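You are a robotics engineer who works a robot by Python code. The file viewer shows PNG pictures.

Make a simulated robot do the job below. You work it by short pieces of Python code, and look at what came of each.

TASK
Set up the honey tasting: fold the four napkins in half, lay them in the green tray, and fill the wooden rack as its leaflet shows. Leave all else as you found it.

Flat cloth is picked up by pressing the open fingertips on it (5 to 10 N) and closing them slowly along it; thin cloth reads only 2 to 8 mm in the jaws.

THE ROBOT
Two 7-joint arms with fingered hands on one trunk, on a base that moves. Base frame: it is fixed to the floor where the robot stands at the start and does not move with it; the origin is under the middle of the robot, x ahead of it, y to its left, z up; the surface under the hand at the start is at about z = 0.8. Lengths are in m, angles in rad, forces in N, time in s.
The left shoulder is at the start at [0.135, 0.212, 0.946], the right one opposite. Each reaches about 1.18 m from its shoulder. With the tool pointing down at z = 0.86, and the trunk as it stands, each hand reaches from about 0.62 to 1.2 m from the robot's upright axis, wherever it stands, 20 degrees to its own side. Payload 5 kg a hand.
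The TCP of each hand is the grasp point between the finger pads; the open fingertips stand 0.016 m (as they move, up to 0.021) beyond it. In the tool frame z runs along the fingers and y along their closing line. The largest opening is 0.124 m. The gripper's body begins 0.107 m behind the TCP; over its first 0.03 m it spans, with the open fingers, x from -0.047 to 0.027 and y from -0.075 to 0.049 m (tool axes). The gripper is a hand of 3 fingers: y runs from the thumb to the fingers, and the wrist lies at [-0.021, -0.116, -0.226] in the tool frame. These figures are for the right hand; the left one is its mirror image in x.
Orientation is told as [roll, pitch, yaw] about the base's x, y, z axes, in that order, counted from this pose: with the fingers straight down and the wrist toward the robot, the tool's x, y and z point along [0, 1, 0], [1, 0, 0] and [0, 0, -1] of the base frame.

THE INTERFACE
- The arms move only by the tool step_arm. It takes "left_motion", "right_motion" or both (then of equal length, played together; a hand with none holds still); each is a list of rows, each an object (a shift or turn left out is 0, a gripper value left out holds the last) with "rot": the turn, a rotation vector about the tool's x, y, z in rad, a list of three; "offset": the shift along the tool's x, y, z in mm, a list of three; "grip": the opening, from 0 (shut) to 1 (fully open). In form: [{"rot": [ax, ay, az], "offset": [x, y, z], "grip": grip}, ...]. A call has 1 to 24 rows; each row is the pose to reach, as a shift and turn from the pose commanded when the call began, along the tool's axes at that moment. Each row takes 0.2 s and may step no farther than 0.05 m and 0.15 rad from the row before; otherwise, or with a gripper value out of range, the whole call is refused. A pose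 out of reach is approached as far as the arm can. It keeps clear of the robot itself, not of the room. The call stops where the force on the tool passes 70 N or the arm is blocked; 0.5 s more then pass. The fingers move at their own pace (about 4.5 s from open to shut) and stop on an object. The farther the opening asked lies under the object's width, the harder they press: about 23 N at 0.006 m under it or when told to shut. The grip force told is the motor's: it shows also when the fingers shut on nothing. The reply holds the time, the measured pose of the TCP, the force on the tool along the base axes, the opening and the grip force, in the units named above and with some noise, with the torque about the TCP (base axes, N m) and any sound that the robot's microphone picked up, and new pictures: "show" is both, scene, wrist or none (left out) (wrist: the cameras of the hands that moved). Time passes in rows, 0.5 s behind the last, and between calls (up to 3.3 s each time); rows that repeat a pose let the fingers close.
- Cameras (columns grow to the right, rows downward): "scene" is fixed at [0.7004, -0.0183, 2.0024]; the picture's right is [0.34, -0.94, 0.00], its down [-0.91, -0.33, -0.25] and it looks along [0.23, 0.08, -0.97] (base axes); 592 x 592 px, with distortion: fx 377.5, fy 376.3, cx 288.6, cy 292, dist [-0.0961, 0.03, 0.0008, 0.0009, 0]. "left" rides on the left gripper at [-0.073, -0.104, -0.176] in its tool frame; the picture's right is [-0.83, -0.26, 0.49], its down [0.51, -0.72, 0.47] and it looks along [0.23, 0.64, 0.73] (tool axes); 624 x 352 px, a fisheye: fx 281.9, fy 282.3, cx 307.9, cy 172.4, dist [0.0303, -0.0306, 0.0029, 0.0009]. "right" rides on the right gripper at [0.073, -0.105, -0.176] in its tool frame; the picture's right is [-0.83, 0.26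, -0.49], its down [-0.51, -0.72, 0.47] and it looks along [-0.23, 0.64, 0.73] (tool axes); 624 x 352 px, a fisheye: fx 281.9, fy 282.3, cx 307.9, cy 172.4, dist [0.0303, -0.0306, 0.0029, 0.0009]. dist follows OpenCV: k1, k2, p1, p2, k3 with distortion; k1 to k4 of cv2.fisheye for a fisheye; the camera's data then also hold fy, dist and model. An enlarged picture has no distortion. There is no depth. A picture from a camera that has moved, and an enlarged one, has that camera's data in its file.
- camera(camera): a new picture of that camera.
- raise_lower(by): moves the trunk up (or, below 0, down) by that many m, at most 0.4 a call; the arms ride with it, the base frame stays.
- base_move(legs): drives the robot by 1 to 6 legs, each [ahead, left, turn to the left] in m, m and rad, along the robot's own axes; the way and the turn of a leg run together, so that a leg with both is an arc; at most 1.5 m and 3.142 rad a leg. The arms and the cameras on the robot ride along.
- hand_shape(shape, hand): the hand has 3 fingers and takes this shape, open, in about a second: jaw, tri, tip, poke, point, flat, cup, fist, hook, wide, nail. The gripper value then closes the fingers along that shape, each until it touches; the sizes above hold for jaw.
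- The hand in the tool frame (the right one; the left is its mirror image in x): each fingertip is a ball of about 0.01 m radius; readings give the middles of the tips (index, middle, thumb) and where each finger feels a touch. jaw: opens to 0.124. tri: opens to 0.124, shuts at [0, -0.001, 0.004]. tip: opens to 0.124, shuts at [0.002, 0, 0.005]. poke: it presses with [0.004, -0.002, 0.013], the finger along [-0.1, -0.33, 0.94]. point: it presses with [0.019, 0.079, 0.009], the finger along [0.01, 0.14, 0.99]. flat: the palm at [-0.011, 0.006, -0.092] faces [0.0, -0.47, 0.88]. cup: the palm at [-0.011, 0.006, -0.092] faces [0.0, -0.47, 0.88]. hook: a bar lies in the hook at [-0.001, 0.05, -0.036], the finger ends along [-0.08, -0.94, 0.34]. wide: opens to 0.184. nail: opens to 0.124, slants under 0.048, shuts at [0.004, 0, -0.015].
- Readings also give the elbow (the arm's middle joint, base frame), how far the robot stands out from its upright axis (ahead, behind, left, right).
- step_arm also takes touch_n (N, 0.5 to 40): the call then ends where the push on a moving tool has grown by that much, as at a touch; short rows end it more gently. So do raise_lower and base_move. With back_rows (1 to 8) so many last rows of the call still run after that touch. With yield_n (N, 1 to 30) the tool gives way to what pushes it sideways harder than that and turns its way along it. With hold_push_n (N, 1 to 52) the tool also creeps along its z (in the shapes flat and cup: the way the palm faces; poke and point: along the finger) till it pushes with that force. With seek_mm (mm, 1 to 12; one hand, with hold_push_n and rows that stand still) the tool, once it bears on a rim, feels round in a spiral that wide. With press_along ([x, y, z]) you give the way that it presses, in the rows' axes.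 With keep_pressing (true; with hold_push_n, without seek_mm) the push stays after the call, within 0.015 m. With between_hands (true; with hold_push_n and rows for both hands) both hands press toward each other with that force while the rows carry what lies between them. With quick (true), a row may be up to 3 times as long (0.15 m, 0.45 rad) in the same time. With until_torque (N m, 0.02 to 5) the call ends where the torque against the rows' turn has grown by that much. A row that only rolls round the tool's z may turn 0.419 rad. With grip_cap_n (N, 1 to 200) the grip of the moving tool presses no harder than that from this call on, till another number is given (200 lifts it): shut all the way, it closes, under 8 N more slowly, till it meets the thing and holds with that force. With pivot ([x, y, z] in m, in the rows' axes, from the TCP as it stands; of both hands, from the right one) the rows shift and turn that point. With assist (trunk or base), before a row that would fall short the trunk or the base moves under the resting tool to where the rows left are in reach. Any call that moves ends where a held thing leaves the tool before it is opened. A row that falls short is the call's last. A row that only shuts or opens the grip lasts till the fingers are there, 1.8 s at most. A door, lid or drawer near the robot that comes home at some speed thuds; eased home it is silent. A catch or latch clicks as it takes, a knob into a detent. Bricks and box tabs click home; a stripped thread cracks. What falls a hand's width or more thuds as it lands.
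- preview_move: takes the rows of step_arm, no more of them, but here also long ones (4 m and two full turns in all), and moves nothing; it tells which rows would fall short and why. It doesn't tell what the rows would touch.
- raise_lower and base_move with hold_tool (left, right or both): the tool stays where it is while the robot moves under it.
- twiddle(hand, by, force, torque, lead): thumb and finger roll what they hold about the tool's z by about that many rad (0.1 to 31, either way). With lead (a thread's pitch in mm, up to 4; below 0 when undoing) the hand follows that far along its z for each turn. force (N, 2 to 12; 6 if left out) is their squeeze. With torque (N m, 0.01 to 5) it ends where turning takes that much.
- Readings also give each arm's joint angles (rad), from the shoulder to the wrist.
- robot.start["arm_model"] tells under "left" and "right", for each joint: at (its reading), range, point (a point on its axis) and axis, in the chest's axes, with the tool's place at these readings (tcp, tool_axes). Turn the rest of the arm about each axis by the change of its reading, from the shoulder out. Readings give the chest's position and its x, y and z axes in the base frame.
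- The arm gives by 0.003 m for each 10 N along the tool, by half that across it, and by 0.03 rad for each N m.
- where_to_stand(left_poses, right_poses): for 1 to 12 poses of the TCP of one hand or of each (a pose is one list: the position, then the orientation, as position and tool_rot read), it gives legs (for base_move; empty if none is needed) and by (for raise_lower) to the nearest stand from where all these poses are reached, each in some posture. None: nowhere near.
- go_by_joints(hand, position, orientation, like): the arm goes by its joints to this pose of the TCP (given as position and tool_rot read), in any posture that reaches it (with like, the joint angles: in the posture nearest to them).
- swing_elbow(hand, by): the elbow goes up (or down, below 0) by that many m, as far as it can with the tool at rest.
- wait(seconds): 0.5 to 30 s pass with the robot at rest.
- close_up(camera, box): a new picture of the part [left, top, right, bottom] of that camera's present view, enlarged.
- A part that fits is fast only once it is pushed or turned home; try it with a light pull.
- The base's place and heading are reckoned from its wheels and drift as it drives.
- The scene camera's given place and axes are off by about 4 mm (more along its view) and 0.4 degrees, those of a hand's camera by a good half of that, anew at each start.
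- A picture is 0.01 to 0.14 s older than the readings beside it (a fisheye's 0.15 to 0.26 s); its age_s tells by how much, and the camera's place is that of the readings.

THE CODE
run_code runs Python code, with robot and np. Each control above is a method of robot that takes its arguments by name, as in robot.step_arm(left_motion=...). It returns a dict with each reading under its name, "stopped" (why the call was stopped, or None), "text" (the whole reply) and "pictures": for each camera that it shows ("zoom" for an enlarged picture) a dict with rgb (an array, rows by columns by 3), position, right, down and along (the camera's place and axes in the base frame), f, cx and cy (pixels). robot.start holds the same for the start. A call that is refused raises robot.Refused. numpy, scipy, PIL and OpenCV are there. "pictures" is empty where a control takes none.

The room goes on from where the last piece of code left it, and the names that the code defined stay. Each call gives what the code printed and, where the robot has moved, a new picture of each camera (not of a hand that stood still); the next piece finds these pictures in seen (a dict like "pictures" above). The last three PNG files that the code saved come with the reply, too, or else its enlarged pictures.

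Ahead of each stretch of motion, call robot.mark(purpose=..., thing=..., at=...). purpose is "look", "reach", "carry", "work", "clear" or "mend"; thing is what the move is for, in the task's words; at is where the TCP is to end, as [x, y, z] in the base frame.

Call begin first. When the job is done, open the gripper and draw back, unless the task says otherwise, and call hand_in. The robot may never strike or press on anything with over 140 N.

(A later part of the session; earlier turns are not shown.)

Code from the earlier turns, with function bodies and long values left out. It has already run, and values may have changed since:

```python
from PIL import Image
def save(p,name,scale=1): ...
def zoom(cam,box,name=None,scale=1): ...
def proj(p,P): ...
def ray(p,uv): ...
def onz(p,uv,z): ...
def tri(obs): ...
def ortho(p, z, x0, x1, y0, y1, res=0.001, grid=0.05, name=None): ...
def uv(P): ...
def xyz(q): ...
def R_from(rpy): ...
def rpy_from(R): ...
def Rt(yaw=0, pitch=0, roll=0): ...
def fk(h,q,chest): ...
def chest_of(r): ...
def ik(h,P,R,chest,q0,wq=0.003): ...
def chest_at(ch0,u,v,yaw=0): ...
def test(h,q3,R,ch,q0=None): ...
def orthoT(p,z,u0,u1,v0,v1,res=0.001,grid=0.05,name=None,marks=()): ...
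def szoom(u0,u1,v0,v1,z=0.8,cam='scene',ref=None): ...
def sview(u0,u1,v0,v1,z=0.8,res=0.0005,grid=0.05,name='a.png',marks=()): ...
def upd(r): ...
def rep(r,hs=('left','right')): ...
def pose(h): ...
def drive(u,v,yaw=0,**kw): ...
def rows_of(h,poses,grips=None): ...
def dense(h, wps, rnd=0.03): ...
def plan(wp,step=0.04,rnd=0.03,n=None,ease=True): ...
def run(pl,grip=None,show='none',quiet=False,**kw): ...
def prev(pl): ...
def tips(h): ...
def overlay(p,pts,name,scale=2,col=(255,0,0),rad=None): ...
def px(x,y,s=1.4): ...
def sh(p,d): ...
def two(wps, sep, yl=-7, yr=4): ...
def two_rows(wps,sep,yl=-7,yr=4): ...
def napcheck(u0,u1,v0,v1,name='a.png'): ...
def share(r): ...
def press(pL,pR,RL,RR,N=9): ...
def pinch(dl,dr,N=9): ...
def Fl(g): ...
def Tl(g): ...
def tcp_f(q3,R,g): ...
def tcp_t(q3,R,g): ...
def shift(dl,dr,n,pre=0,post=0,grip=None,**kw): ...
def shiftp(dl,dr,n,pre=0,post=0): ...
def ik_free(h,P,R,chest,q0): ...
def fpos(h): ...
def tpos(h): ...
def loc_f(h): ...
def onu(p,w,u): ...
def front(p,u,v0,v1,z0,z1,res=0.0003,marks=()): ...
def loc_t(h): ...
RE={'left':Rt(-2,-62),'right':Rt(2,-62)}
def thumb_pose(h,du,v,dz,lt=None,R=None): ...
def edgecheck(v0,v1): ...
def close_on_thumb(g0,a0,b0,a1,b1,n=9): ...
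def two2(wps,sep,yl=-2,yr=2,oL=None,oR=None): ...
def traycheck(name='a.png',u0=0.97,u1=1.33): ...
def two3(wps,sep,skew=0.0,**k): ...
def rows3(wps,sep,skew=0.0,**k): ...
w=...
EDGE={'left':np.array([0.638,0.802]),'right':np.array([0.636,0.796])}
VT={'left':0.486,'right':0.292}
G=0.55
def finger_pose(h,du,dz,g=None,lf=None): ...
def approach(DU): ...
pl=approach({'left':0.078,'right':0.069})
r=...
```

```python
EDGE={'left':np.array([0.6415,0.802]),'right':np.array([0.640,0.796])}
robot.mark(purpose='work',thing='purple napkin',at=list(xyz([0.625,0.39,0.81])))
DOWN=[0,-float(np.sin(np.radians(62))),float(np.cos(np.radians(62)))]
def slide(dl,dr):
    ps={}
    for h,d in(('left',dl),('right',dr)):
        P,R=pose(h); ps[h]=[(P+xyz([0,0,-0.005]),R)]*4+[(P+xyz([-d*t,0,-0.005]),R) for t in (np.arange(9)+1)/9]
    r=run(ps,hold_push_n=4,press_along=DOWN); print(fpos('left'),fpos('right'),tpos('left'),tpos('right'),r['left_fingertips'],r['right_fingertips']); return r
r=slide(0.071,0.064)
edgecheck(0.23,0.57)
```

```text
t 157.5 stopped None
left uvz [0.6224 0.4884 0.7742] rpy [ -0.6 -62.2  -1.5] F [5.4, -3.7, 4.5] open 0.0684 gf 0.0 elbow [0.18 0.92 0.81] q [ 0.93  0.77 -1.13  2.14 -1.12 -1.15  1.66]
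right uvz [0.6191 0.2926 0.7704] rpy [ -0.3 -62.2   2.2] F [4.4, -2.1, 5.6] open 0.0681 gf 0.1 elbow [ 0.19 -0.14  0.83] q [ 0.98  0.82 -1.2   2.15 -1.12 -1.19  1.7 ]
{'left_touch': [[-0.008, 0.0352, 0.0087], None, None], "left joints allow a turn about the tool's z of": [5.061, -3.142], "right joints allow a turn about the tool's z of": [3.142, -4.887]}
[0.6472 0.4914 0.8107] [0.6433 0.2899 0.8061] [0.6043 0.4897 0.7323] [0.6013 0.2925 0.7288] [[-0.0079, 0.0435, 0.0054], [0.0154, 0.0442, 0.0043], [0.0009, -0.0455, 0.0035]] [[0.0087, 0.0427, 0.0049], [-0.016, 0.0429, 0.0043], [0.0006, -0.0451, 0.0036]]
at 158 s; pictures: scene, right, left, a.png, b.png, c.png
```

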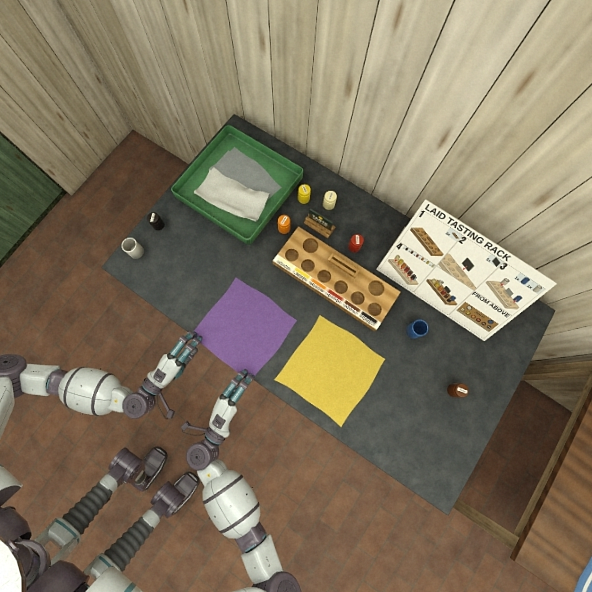

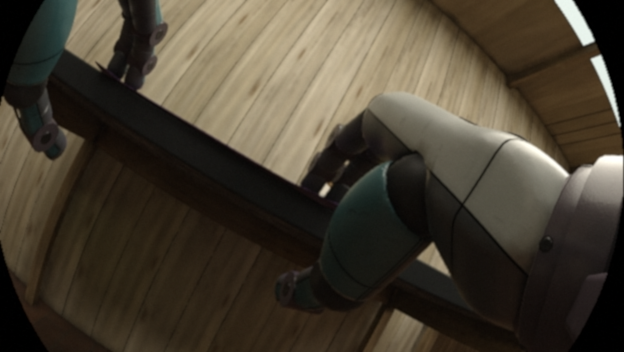

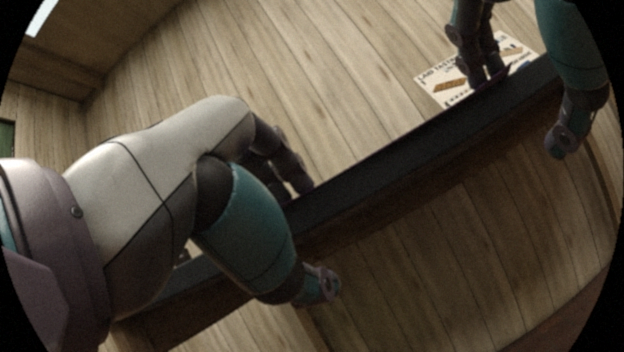

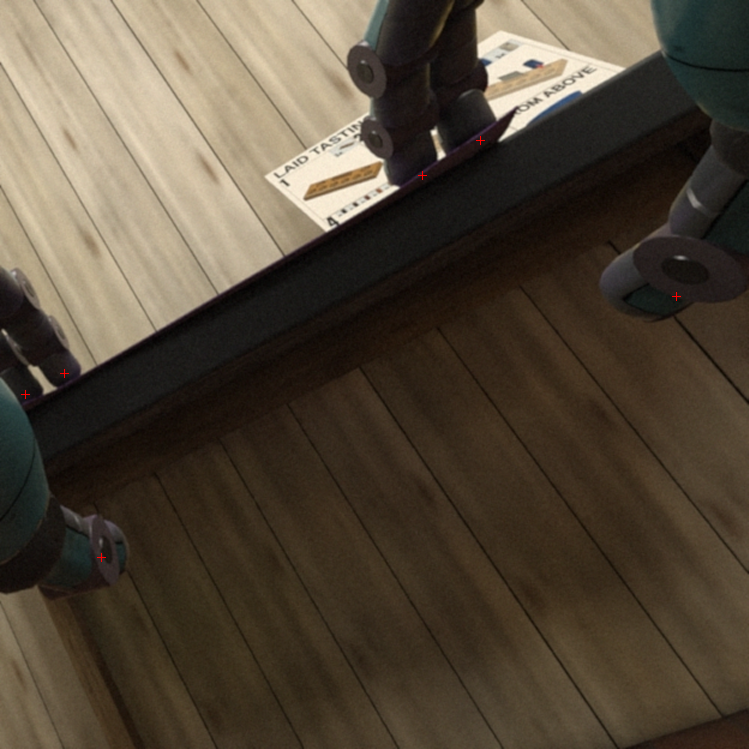

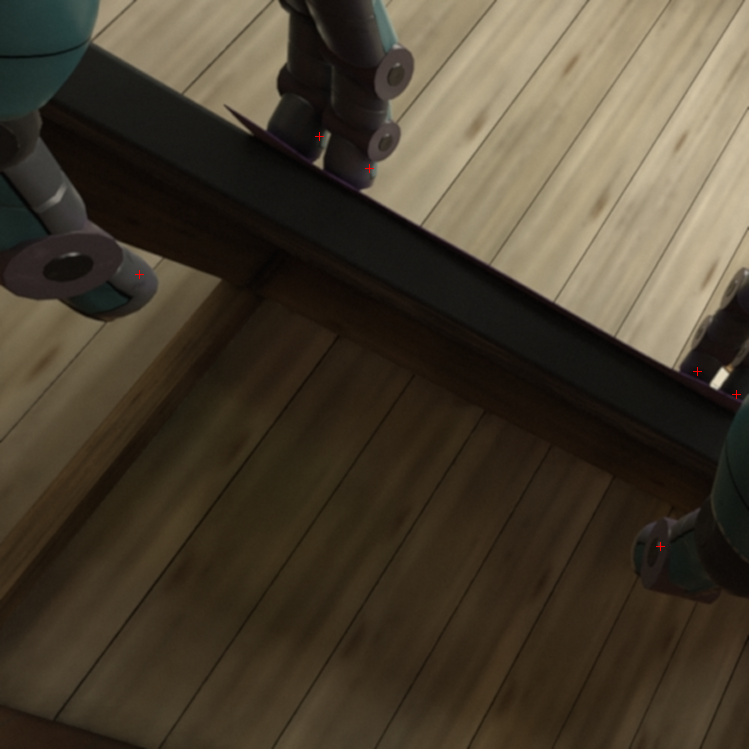

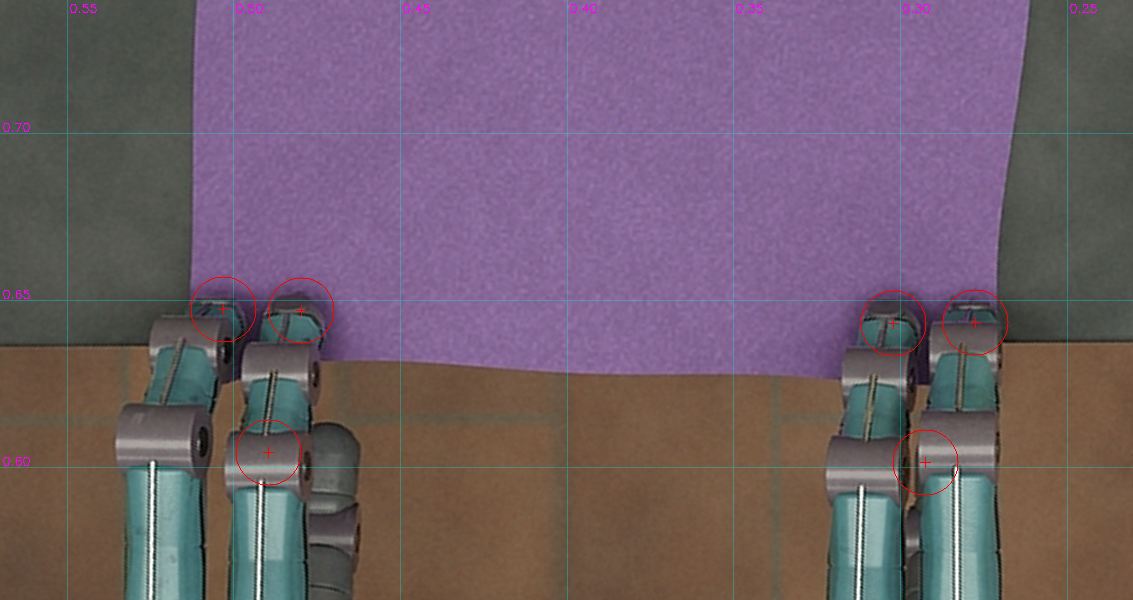

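```python
def restroke(fl,dl,fr,dr):
    ps={}
    for h,f,d in(('left',fl,dl),('right',fr,dr)):
        P,R=pose(h)
        o=[(0.002,0.009),(f*0.6,0.010),(f,0.008),(f,0.0),(f,0.0)]+[(f-d*t,0) for t in(0.25,0.5,0.75,1)]
        ps[h]=[(P+xyz([a,0,b]),R) for a,b in o]
    r=run(ps); print(fpos('left'),fpos('right')); return r
r=restroke(0.033,0.028,0.027,0.020)
edgecheck(0.23,0.57)
```

```text
t 159.9 stopped None
left uvz [0.6274 0.4884 0.7734] rpy [ -0.6 -62.2  -1.5] F [4.8, -2.8, 4.3] open 0.0708 gf 0.1 elbow [0.18 0.92 0.81] q [ 0.93  0.76 -1.12  2.13 -1.12 -1.14  1.66]
right uvz [0.626  0.2927 0.769 ] rpy [ -0.2 -62.1   2.2] F [2.1, -2.0, 3.9] open 0.0708 gf 0.1 elbow [ 0.19 -0.14  0.83] q [ 0.98  0.81 -1.19  2.13 -1.11 -1.18  1.71]
{"left joints allow a turn about the tool's z of": [5.061, -3.142], "right joints allow a turn about the tool's z of": [3.142, -5.061]}
[0.6534 0.4917 0.8105] [0.6519 0.2904 0.8063]
at 160 s; pictures: scene, right, left, a.png, b.png, c.png
```

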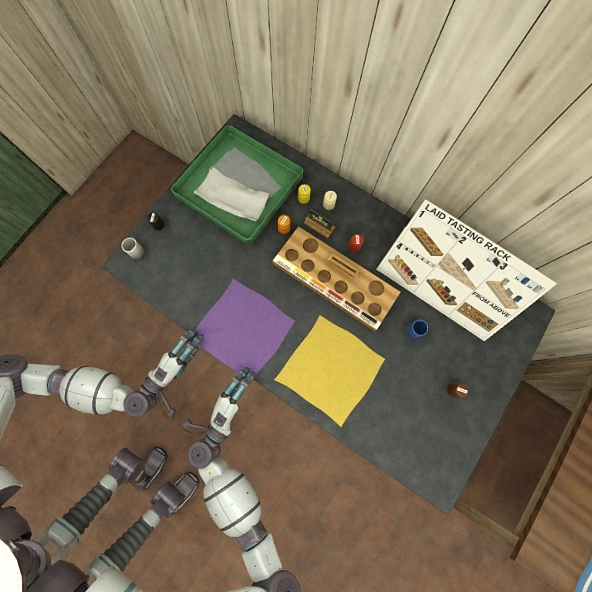

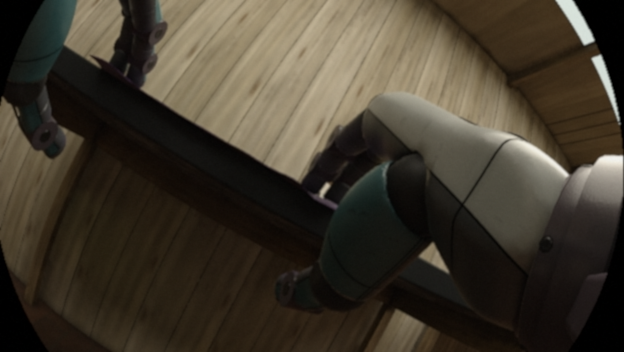

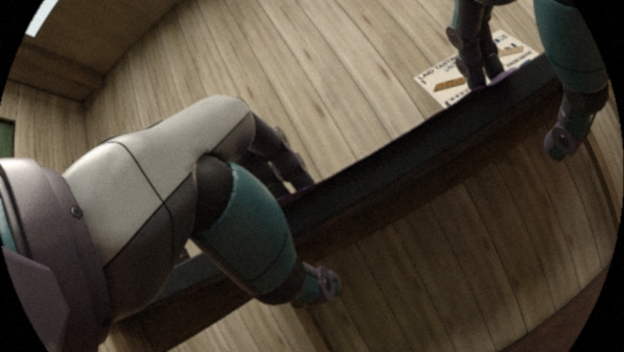

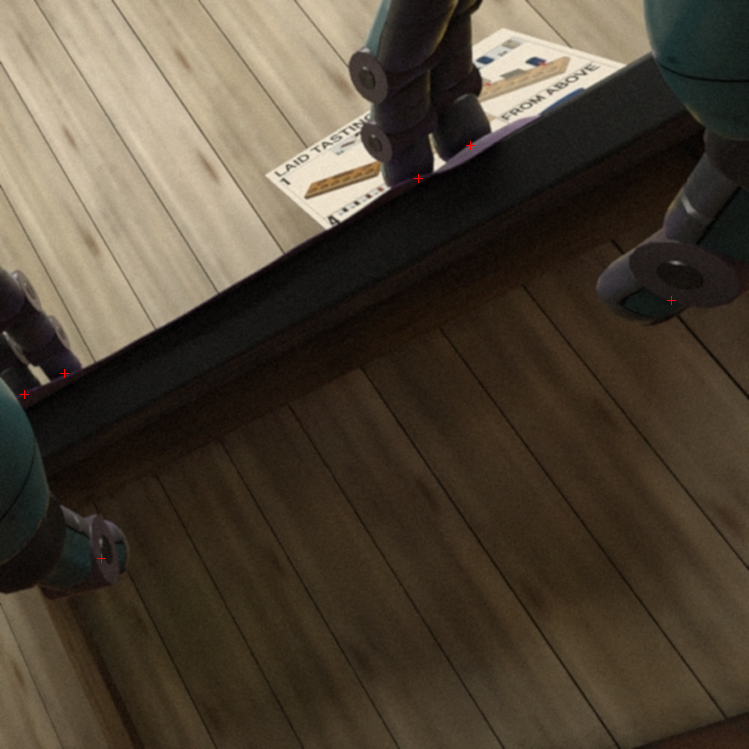

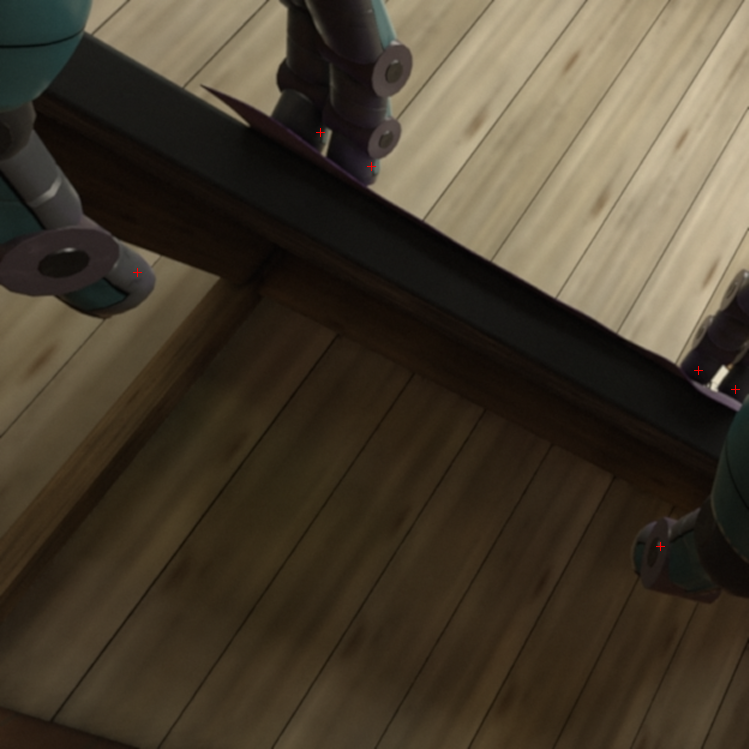

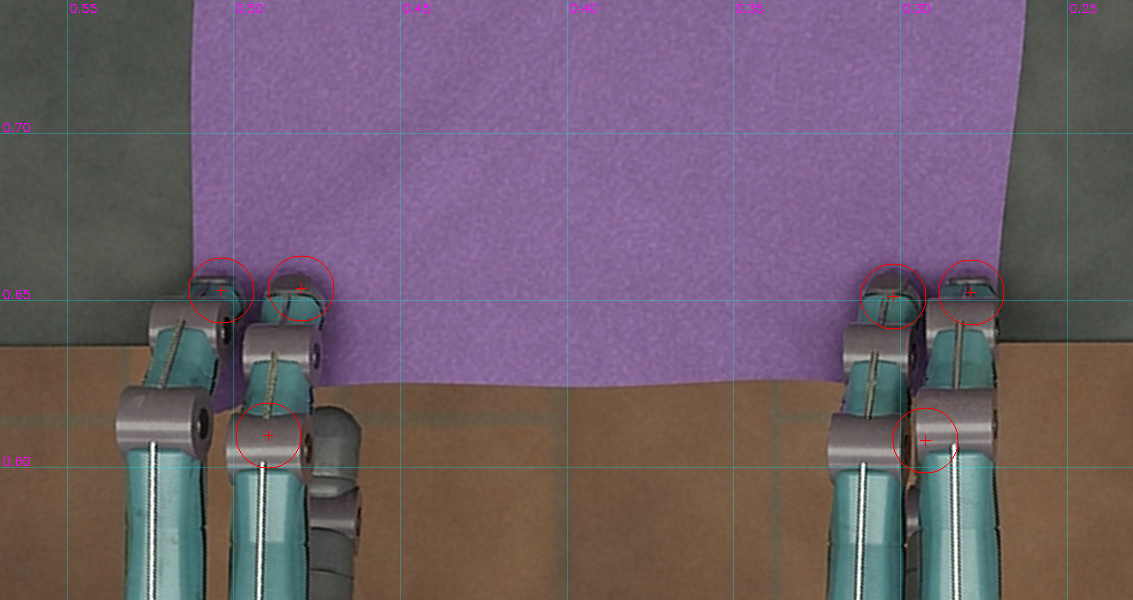

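```python
r=shift([-0.010,0,0],[-0.011,0,0],3); print(fpos('left'),fpos('right'))
edgecheck(0.23,0.57)
```

```text
t 161.3 stopped None
left uvz [0.6181 0.4884 0.7748] rpy [ -0.6 -62.3  -1.5] F [5.5, -3.8, 6.2] open 0.0681 gf 0.0 elbow [0.18 0.92 0.81] q [ 0.93  0.77 -1.14  2.15 -1.13 -1.16  1.66]
right uvz [0.6141 0.2923 0.7702] rpy [ -0.3 -62.3   2.2] F [1.3, -2.0, 5.5] open 0.0679 gf 0.2 elbow [ 0.19 -0.14  0.83] q [ 0.96  0.82 -1.19  2.15 -1.13 -1.19  1.7 ]
{"left joints allow a turn about the tool's z of": [5.061, -3.142], "right joints allow a turn about the tool's z of": [3.142, -4.887]}
[0.6412 0.4916 0.8113] [0.639  0.2902 0.8062]
at 161 s; pictures: scene, right, left, a.png, b.png, c.png
```

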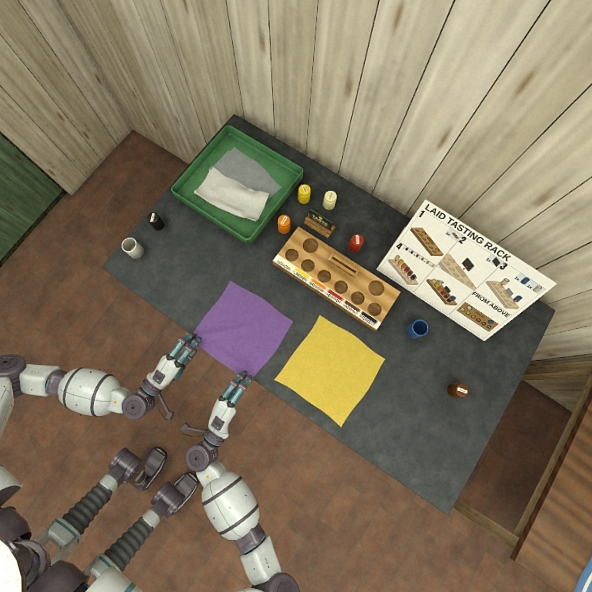

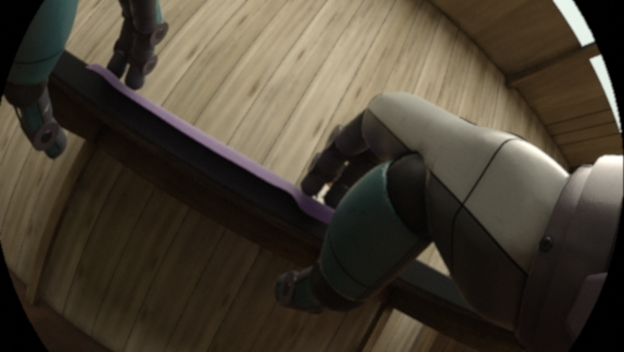

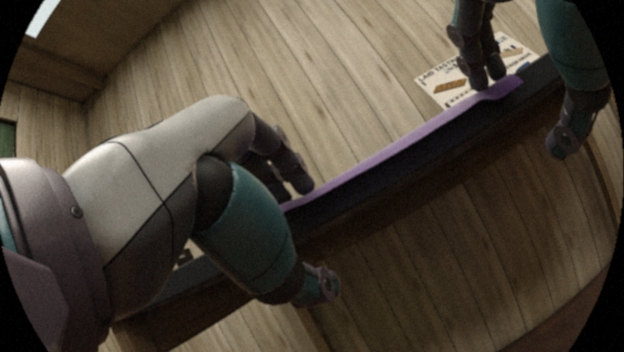

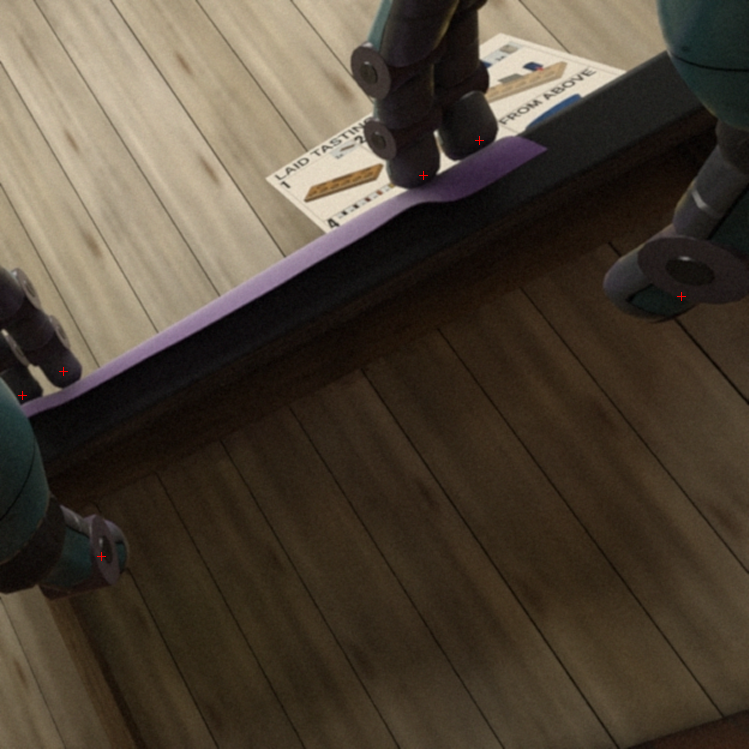

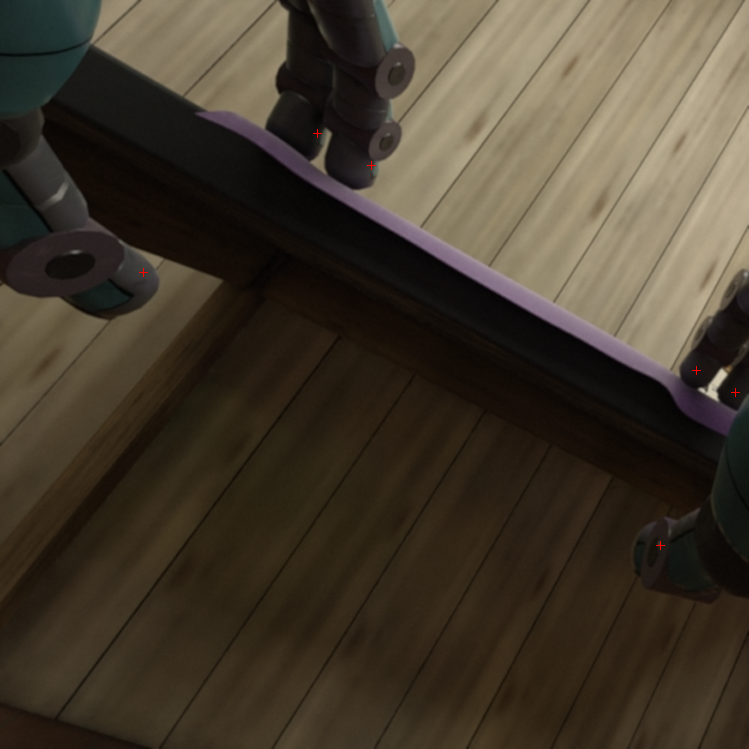

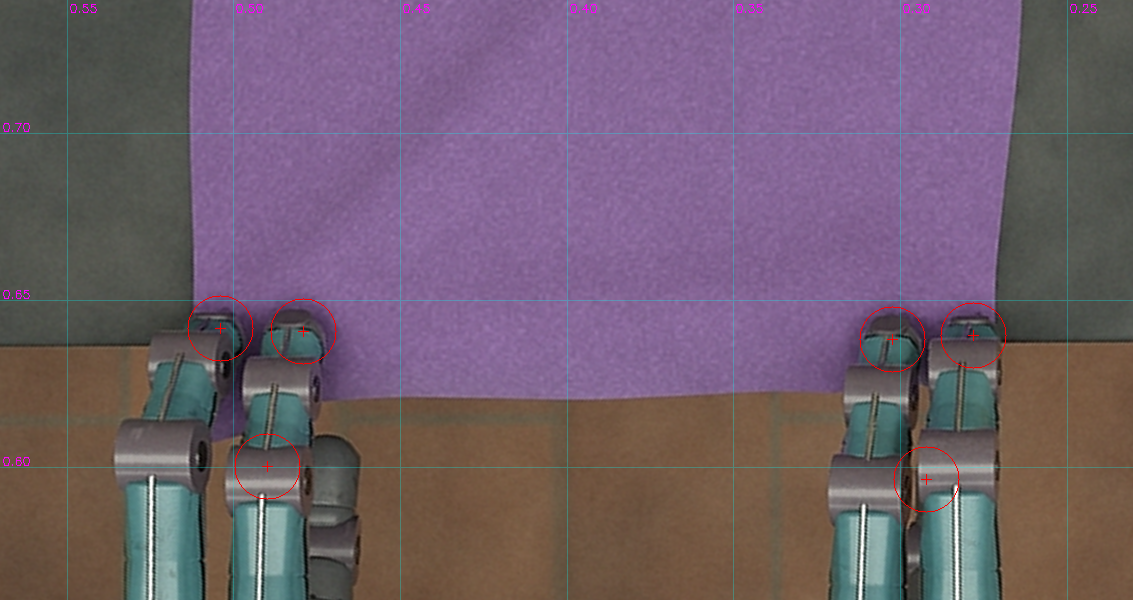

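```python
sview(0.58,0.90,0.22,0.56,z=0.80,res=0.0004,name='a.png');
```

```text
at 161 s; pictures: a.png
```

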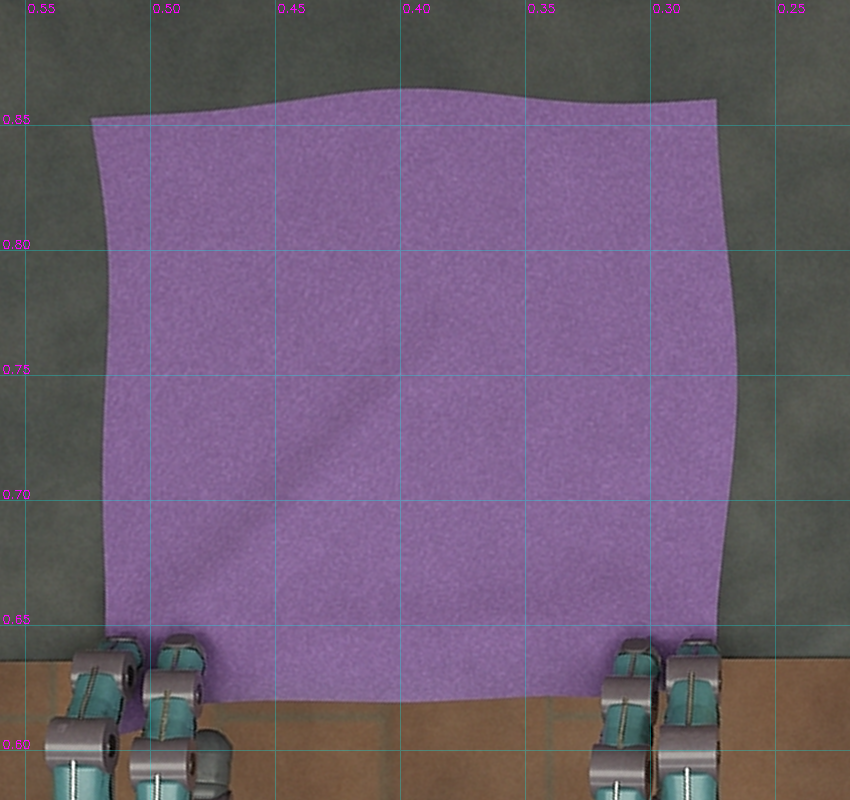

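```python
r=shift(None,[-0.006,0,0],2,quiet=True)
def scoop():
    ps={}
    for h in('left','right'):
        P,R=pose(h); t0=tpos(h); a0=t0[0]-EDGE[h][0]
        lt0=loc_t(h); lt1=np.array([lt0[0],-0.0365,0.004])
        comp=xyz([0.0015,0,0.0015])
        path=[(a0,-0.056,0),(a0+0.010,-0.047,0.33),(-0.014,-0.044,0.66),(-0.004,-0.042,1),(-0.005,-0.039,1),(-0.011,-0.034,1),(-0.015,-0.027,1),(-0.016,-0.019,1),(-0.016,-0.012,1)]
        ps[h]=[]
        for a,b,k in path:
            p,R_=thumb_pose(h,a,VT[h],b,lt0+(lt1-lt0)*k); ps[h].append((p+comp,R_))
    r=run(ps,grip=[None]+[0.42]*8); print(tpos('left'),tpos('right')); return r
r=scoop(); edgecheck(0.23,0.57)
```

```text
t 164.8 stopped None
left uvz [0.6398 0.4841 0.8216] rpy [  0.5 -61.4  -2.3] F [1.5, -2.3, -1.5] open 0.0525 gf 0.1 elbow [0.2  0.92 0.82] q [ 0.99  0.76 -1.1   2.2  -0.99 -1.15  1.54]
right uvz [0.6401 0.2918 0.8195] rpy [ -0.2 -61.9   2.2] F [-0.8, -1.7, -1.5] open 0.0516 gf 0.0 elbow [ 0.21 -0.14  0.84] q [ 1.04  0.83 -1.16  2.2  -1.   -1.18  1.62]
{"left joints allow a turn about the tool's z of": [5.061, -3.142], "right joints allow a turn about the tool's z of": [3.142, -5.061]}
[0.6254 0.4852 0.7873] [0.626  0.2917 0.7845]
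at 165 s; pictures: scene, right, left, a.png, b.png, c.png
```

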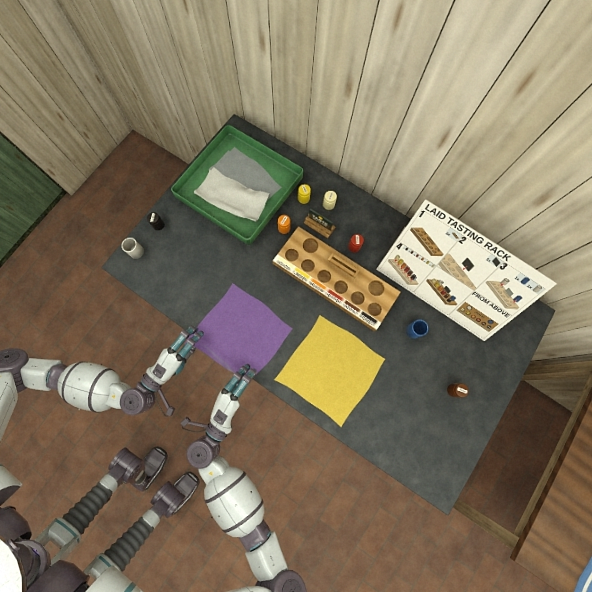

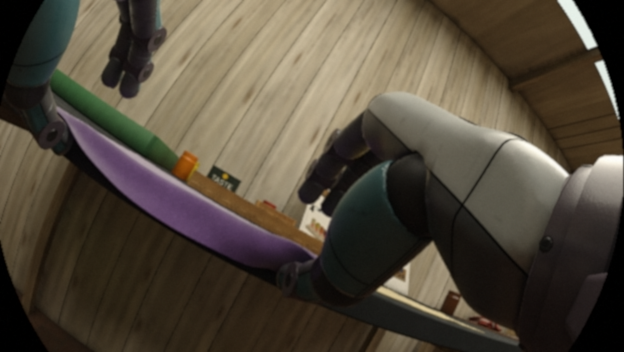

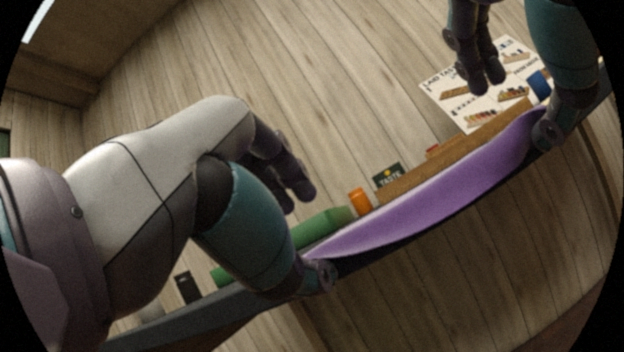

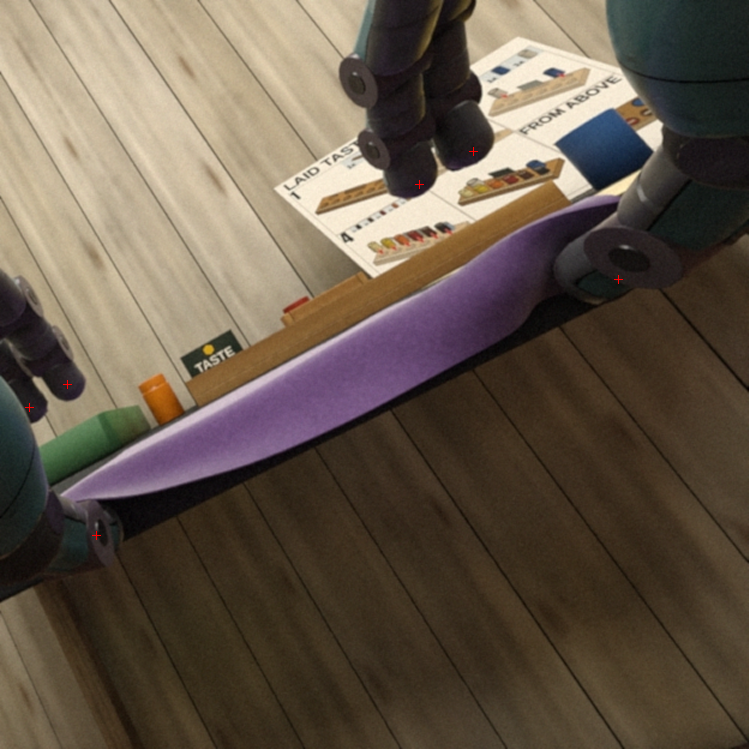

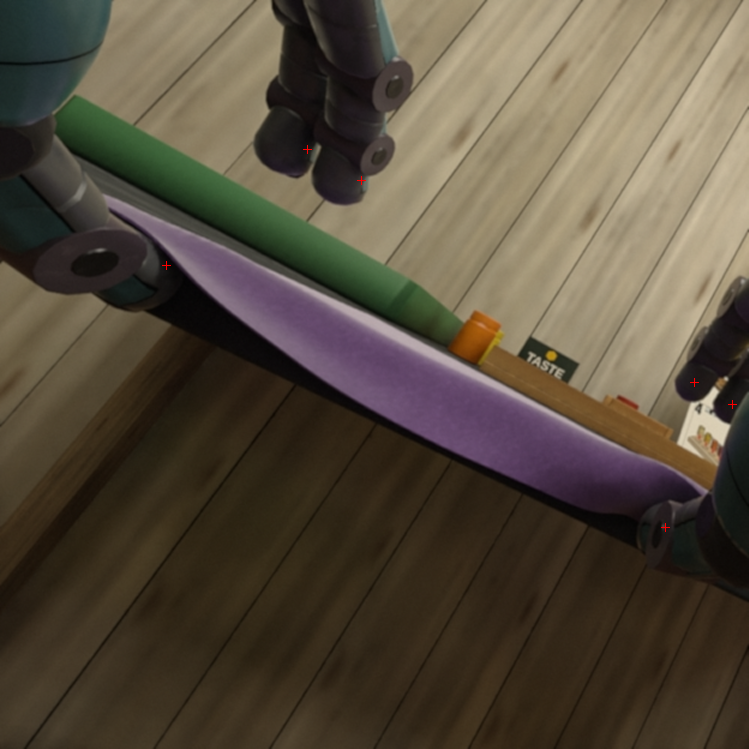

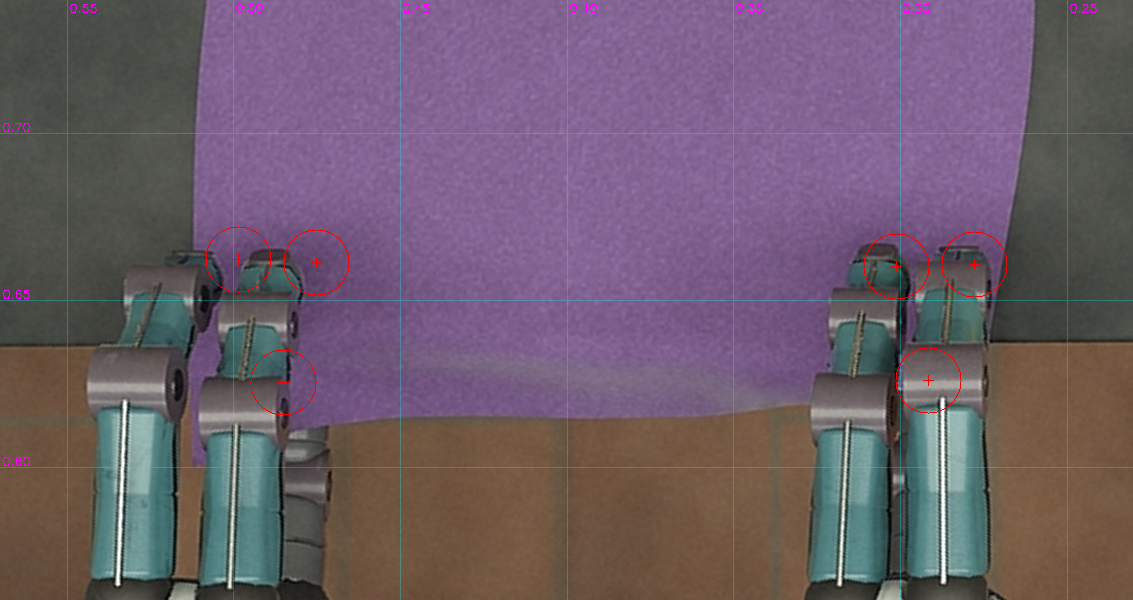

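```python
def gam(p,name,s=1.4,g=0.55):
    im=(255*(p['rgb']/255.)**g).astype(np.uint8); Image.fromarray(im).resize((int(im.shape[1]*s),int(im.shape[0]*s)),Image.LANCZOS).save(name)
gam(zoom('left',[490,75,590,175]),'a.png'); gam(zoom('right',[250,215,350,315]),'b.png'); gam(zoom('scene',[225,350,275,400]),'c.png')
```

```text
at 165 s; pictures: a.png, b.png, c.png
```

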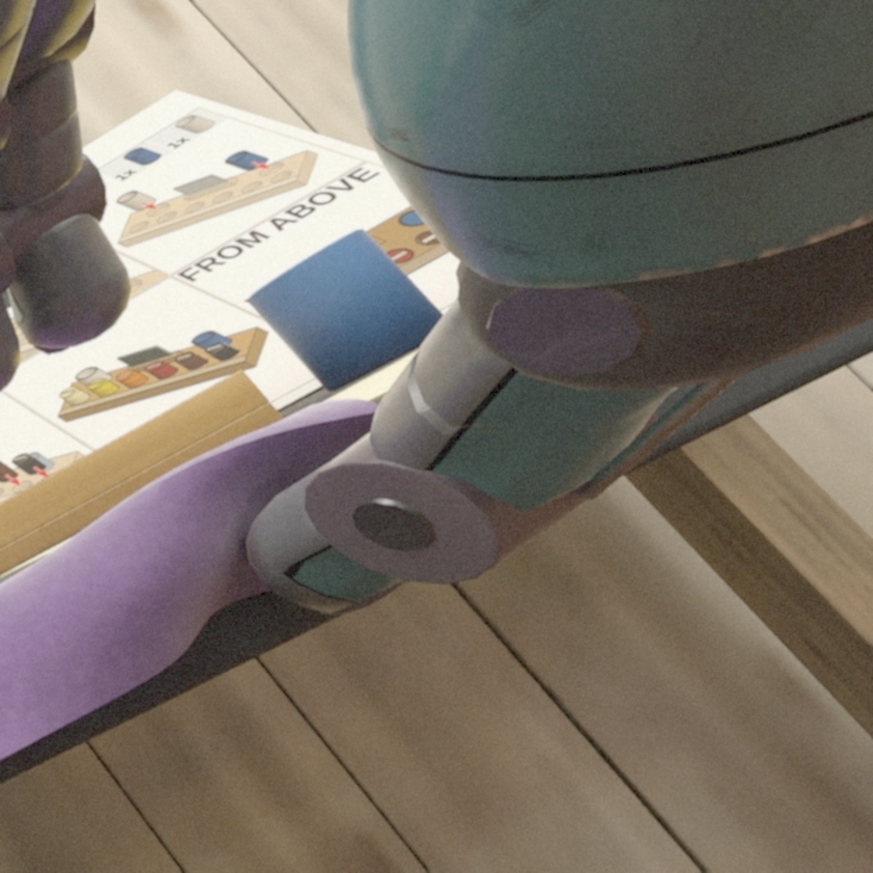

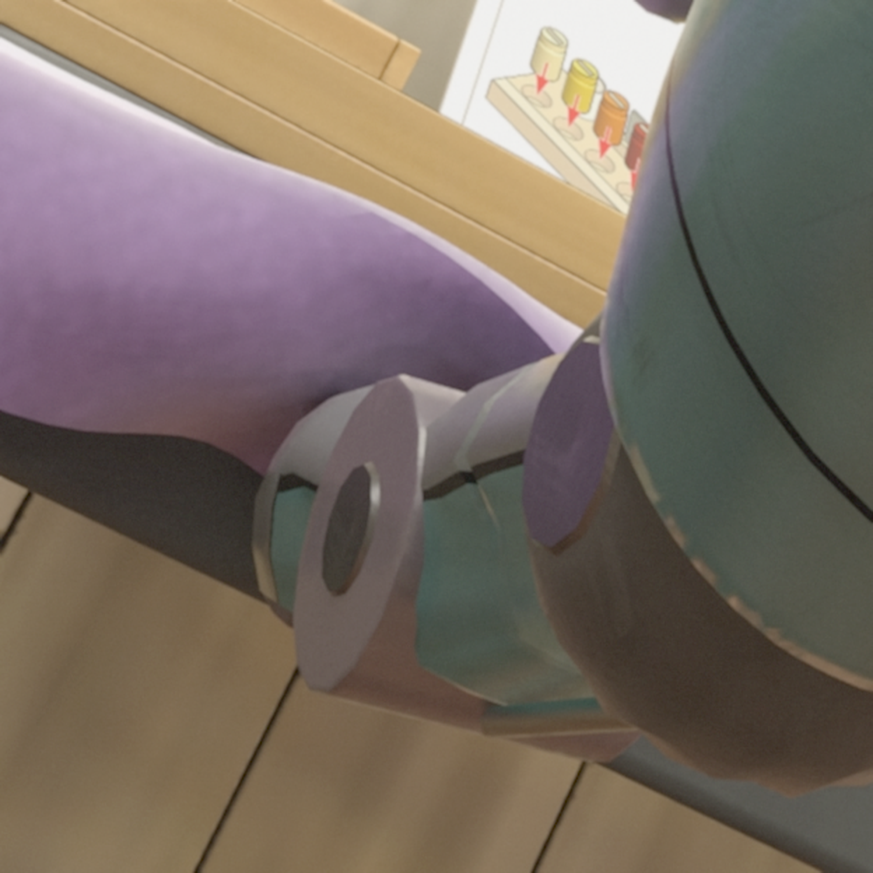

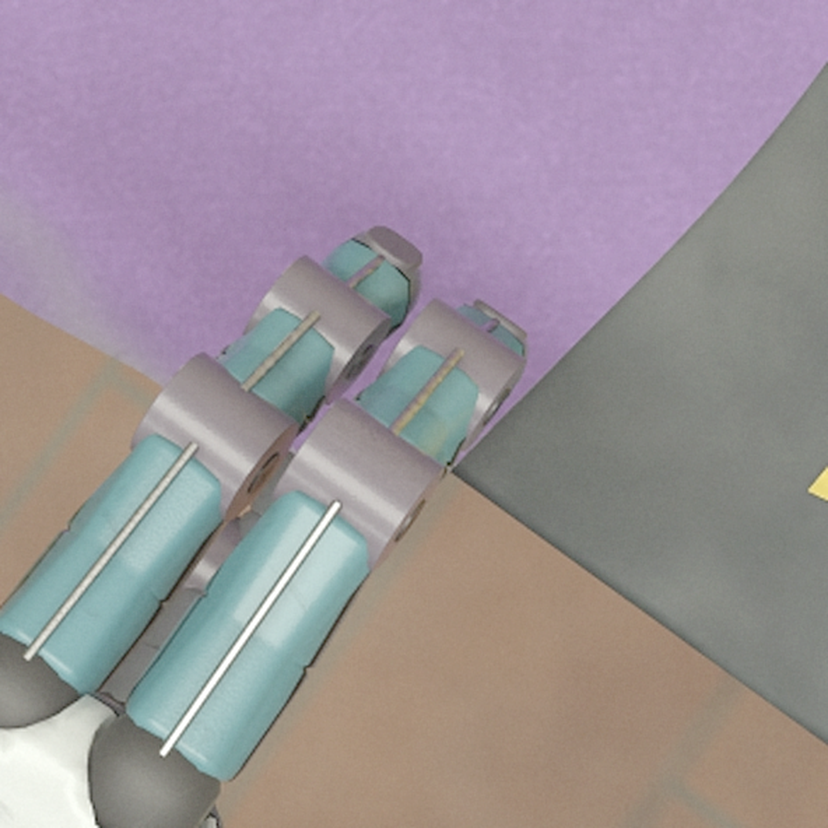

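```python
robot.mark(purpose='mend',thing='purple napkin',at=list(xyz([0.625,0.292,0.79])))
n=9; h='left'; lt0=loc_t(h); lt1=np.array([lt0[0],-0.011,0.0035]); psl=[]
for i in range(n+2):
    t=min((i+1)/n,1); psl.append(thumb_pose(h,-0.016+0.0015*t,VT[h],-0.014+0.012*t,lt0+(lt1-lt0)*t))
pr=[(-0.018,-0.015),(-0.022,-0.02),(-0.026,-0.027),(-0.028,-0.035),(-0.026,-0.043),(-0.022,-0.045)]
psr=[thumb_pose('right',a,VT['right'],b) for a,b in pr]; psr+= [psr[-1]]*(len(psl)-len(psr))
r=run({'left':psl,'right':psr},grip={'left':0.0})
zl=zoom('left',[400,50,600,250]); gam(zl,'a.png'); 
Image.fromarray(front(zl,0.632,0.22,0.42,0.74,0.83,0.0002)).save('b.png')
pS=sview(0.59,0.68,0.24,0.42,z=0.78,res=0.0002,name='c.png');
```

```text
t 167.7 stopped None
left uvz [0.6297 0.4858 0.8116] rpy [  0.3 -62.2  -2.2] F [1.6, -2.8, -0.4] open 0.0 gf 22.9 elbow [0.19 0.92 0.82] q [ 0.96  0.77 -1.1   2.2  -1.04 -1.15  1.57]
right uvz [0.6314 0.2916 0.7861] rpy [ -0.2 -61.9   2.2] F [-0.9, -1.3, -1.3] open 0.0516 gf 0.1 elbow [ 0.2  -0.14  0.84] q [ 1.    0.82 -1.18  2.16 -1.07 -1.18  1.68]
{'left_mean force': [1.68, -2.19, -0.59], 'right_mean force': [-0.82, -1.39, -1.46], "left joints allow a turn about the tool's z of": [5.061, -3.142], "right joints allow a turn about the tool's z of": [3.142, -5.061]}
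at 168 s; pictures: scene, right, left, a.png, b.png, c.png
```

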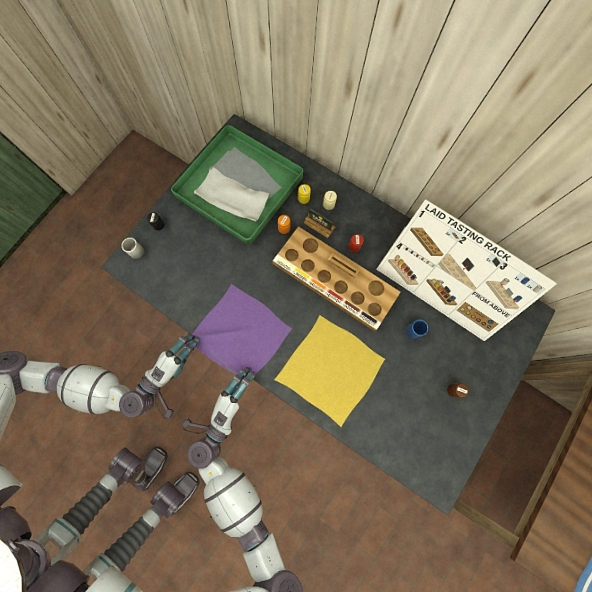

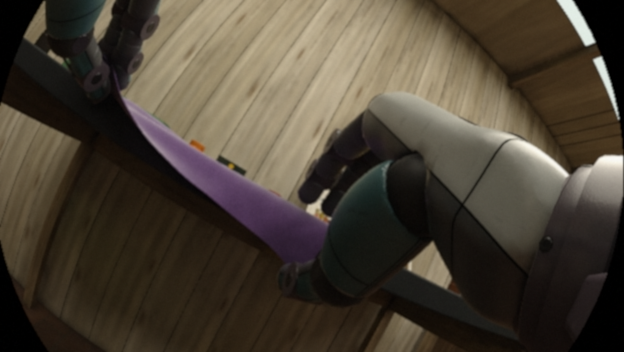

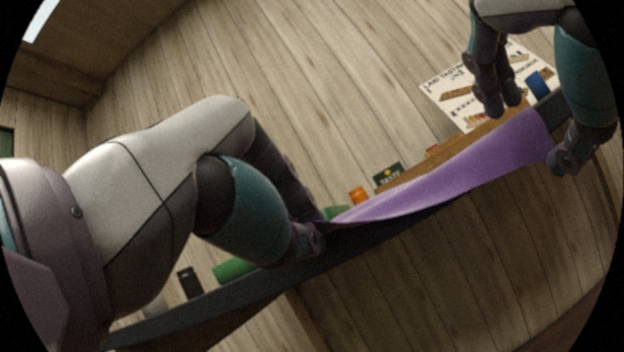

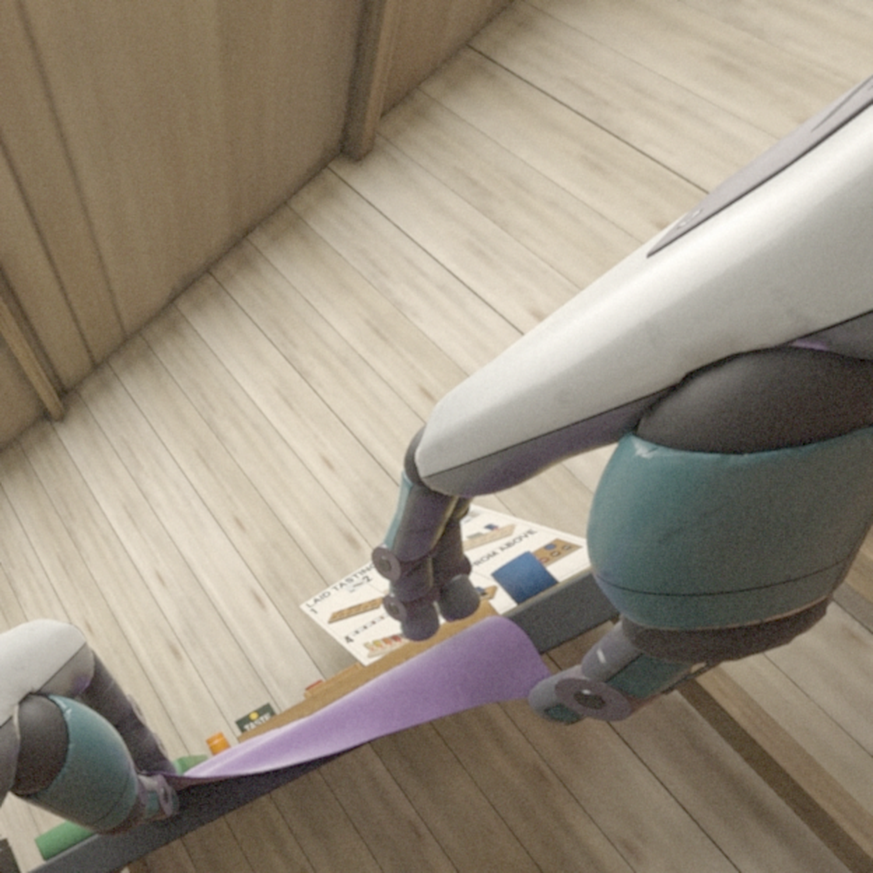

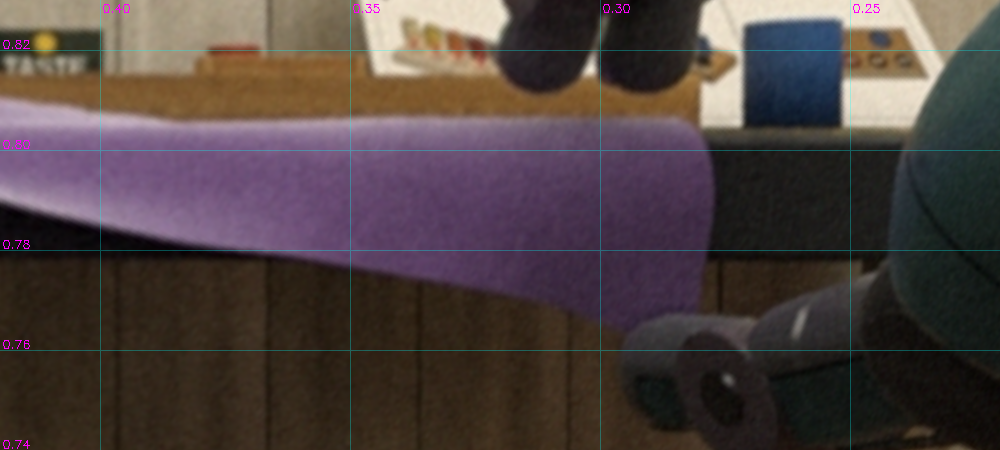

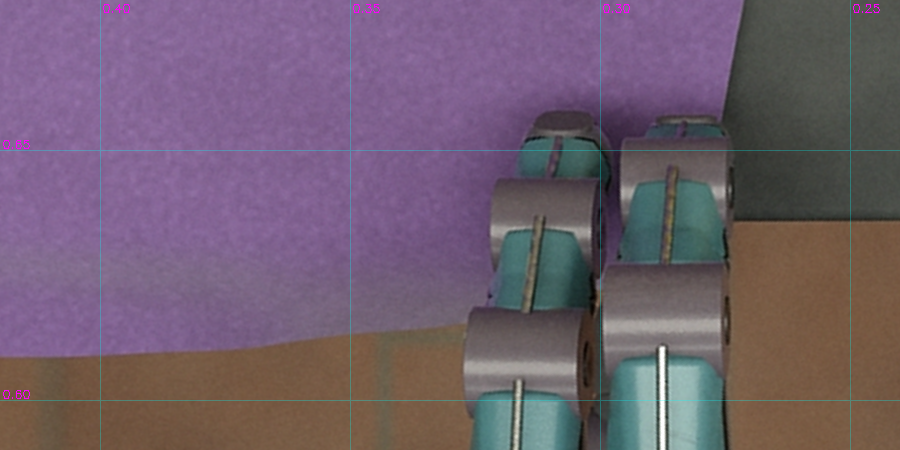

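```python
h='right'; lt0=loc_t(h); ltw=np.array([lt0[0],-0.0475,0.0035])
path=[(-0.026,-0.050,0.33),(-0.028,-0.056,0.66),(-0.027,-0.061,1),(-0.015,-0.062,1),(0.002,-0.062,1),(0.016,-0.061,1),(0.012,-0.055,1),(0.005,-0.049,1),(-0.002,-0.043,1),(-0.010,-0.036,1),(-0.015,-0.028,1),(-0.016,-0.019,1),(-0.016,-0.012,1)]
r=run({'right':[thumb_pose(h,a,VT[h],b,lt0+(ltw-lt0)*k) for a,b,k in path]},grip=0.6); print(tpos('right'))
gam(zoom('left',[490,75,590,175]),'a.png'); gam(zoom('right',[230,215,330,315]),'b.png'); gam(zoom('scene',[225,350,275,400]),'c.png')
```

```text
t 171.1 stopped None
right uvz [0.6426 0.2924 0.828 ] rpy [ -0.2 -61.9   2.2] F [-0.8, -1.8, -1.6] open 0.0739 gf 0.2 elbow [ 0.21 -0.14  0.84] q [ 1.05  0.83 -1.15  2.21 -0.98 -1.18  1.6 ]
{"right joints allow a turn about the tool's z of": [3.142, -5.061]}
[0.6234 0.2906 0.7838]
at 171 s; pictures: scene, right, a.png, b.png, c.png
```

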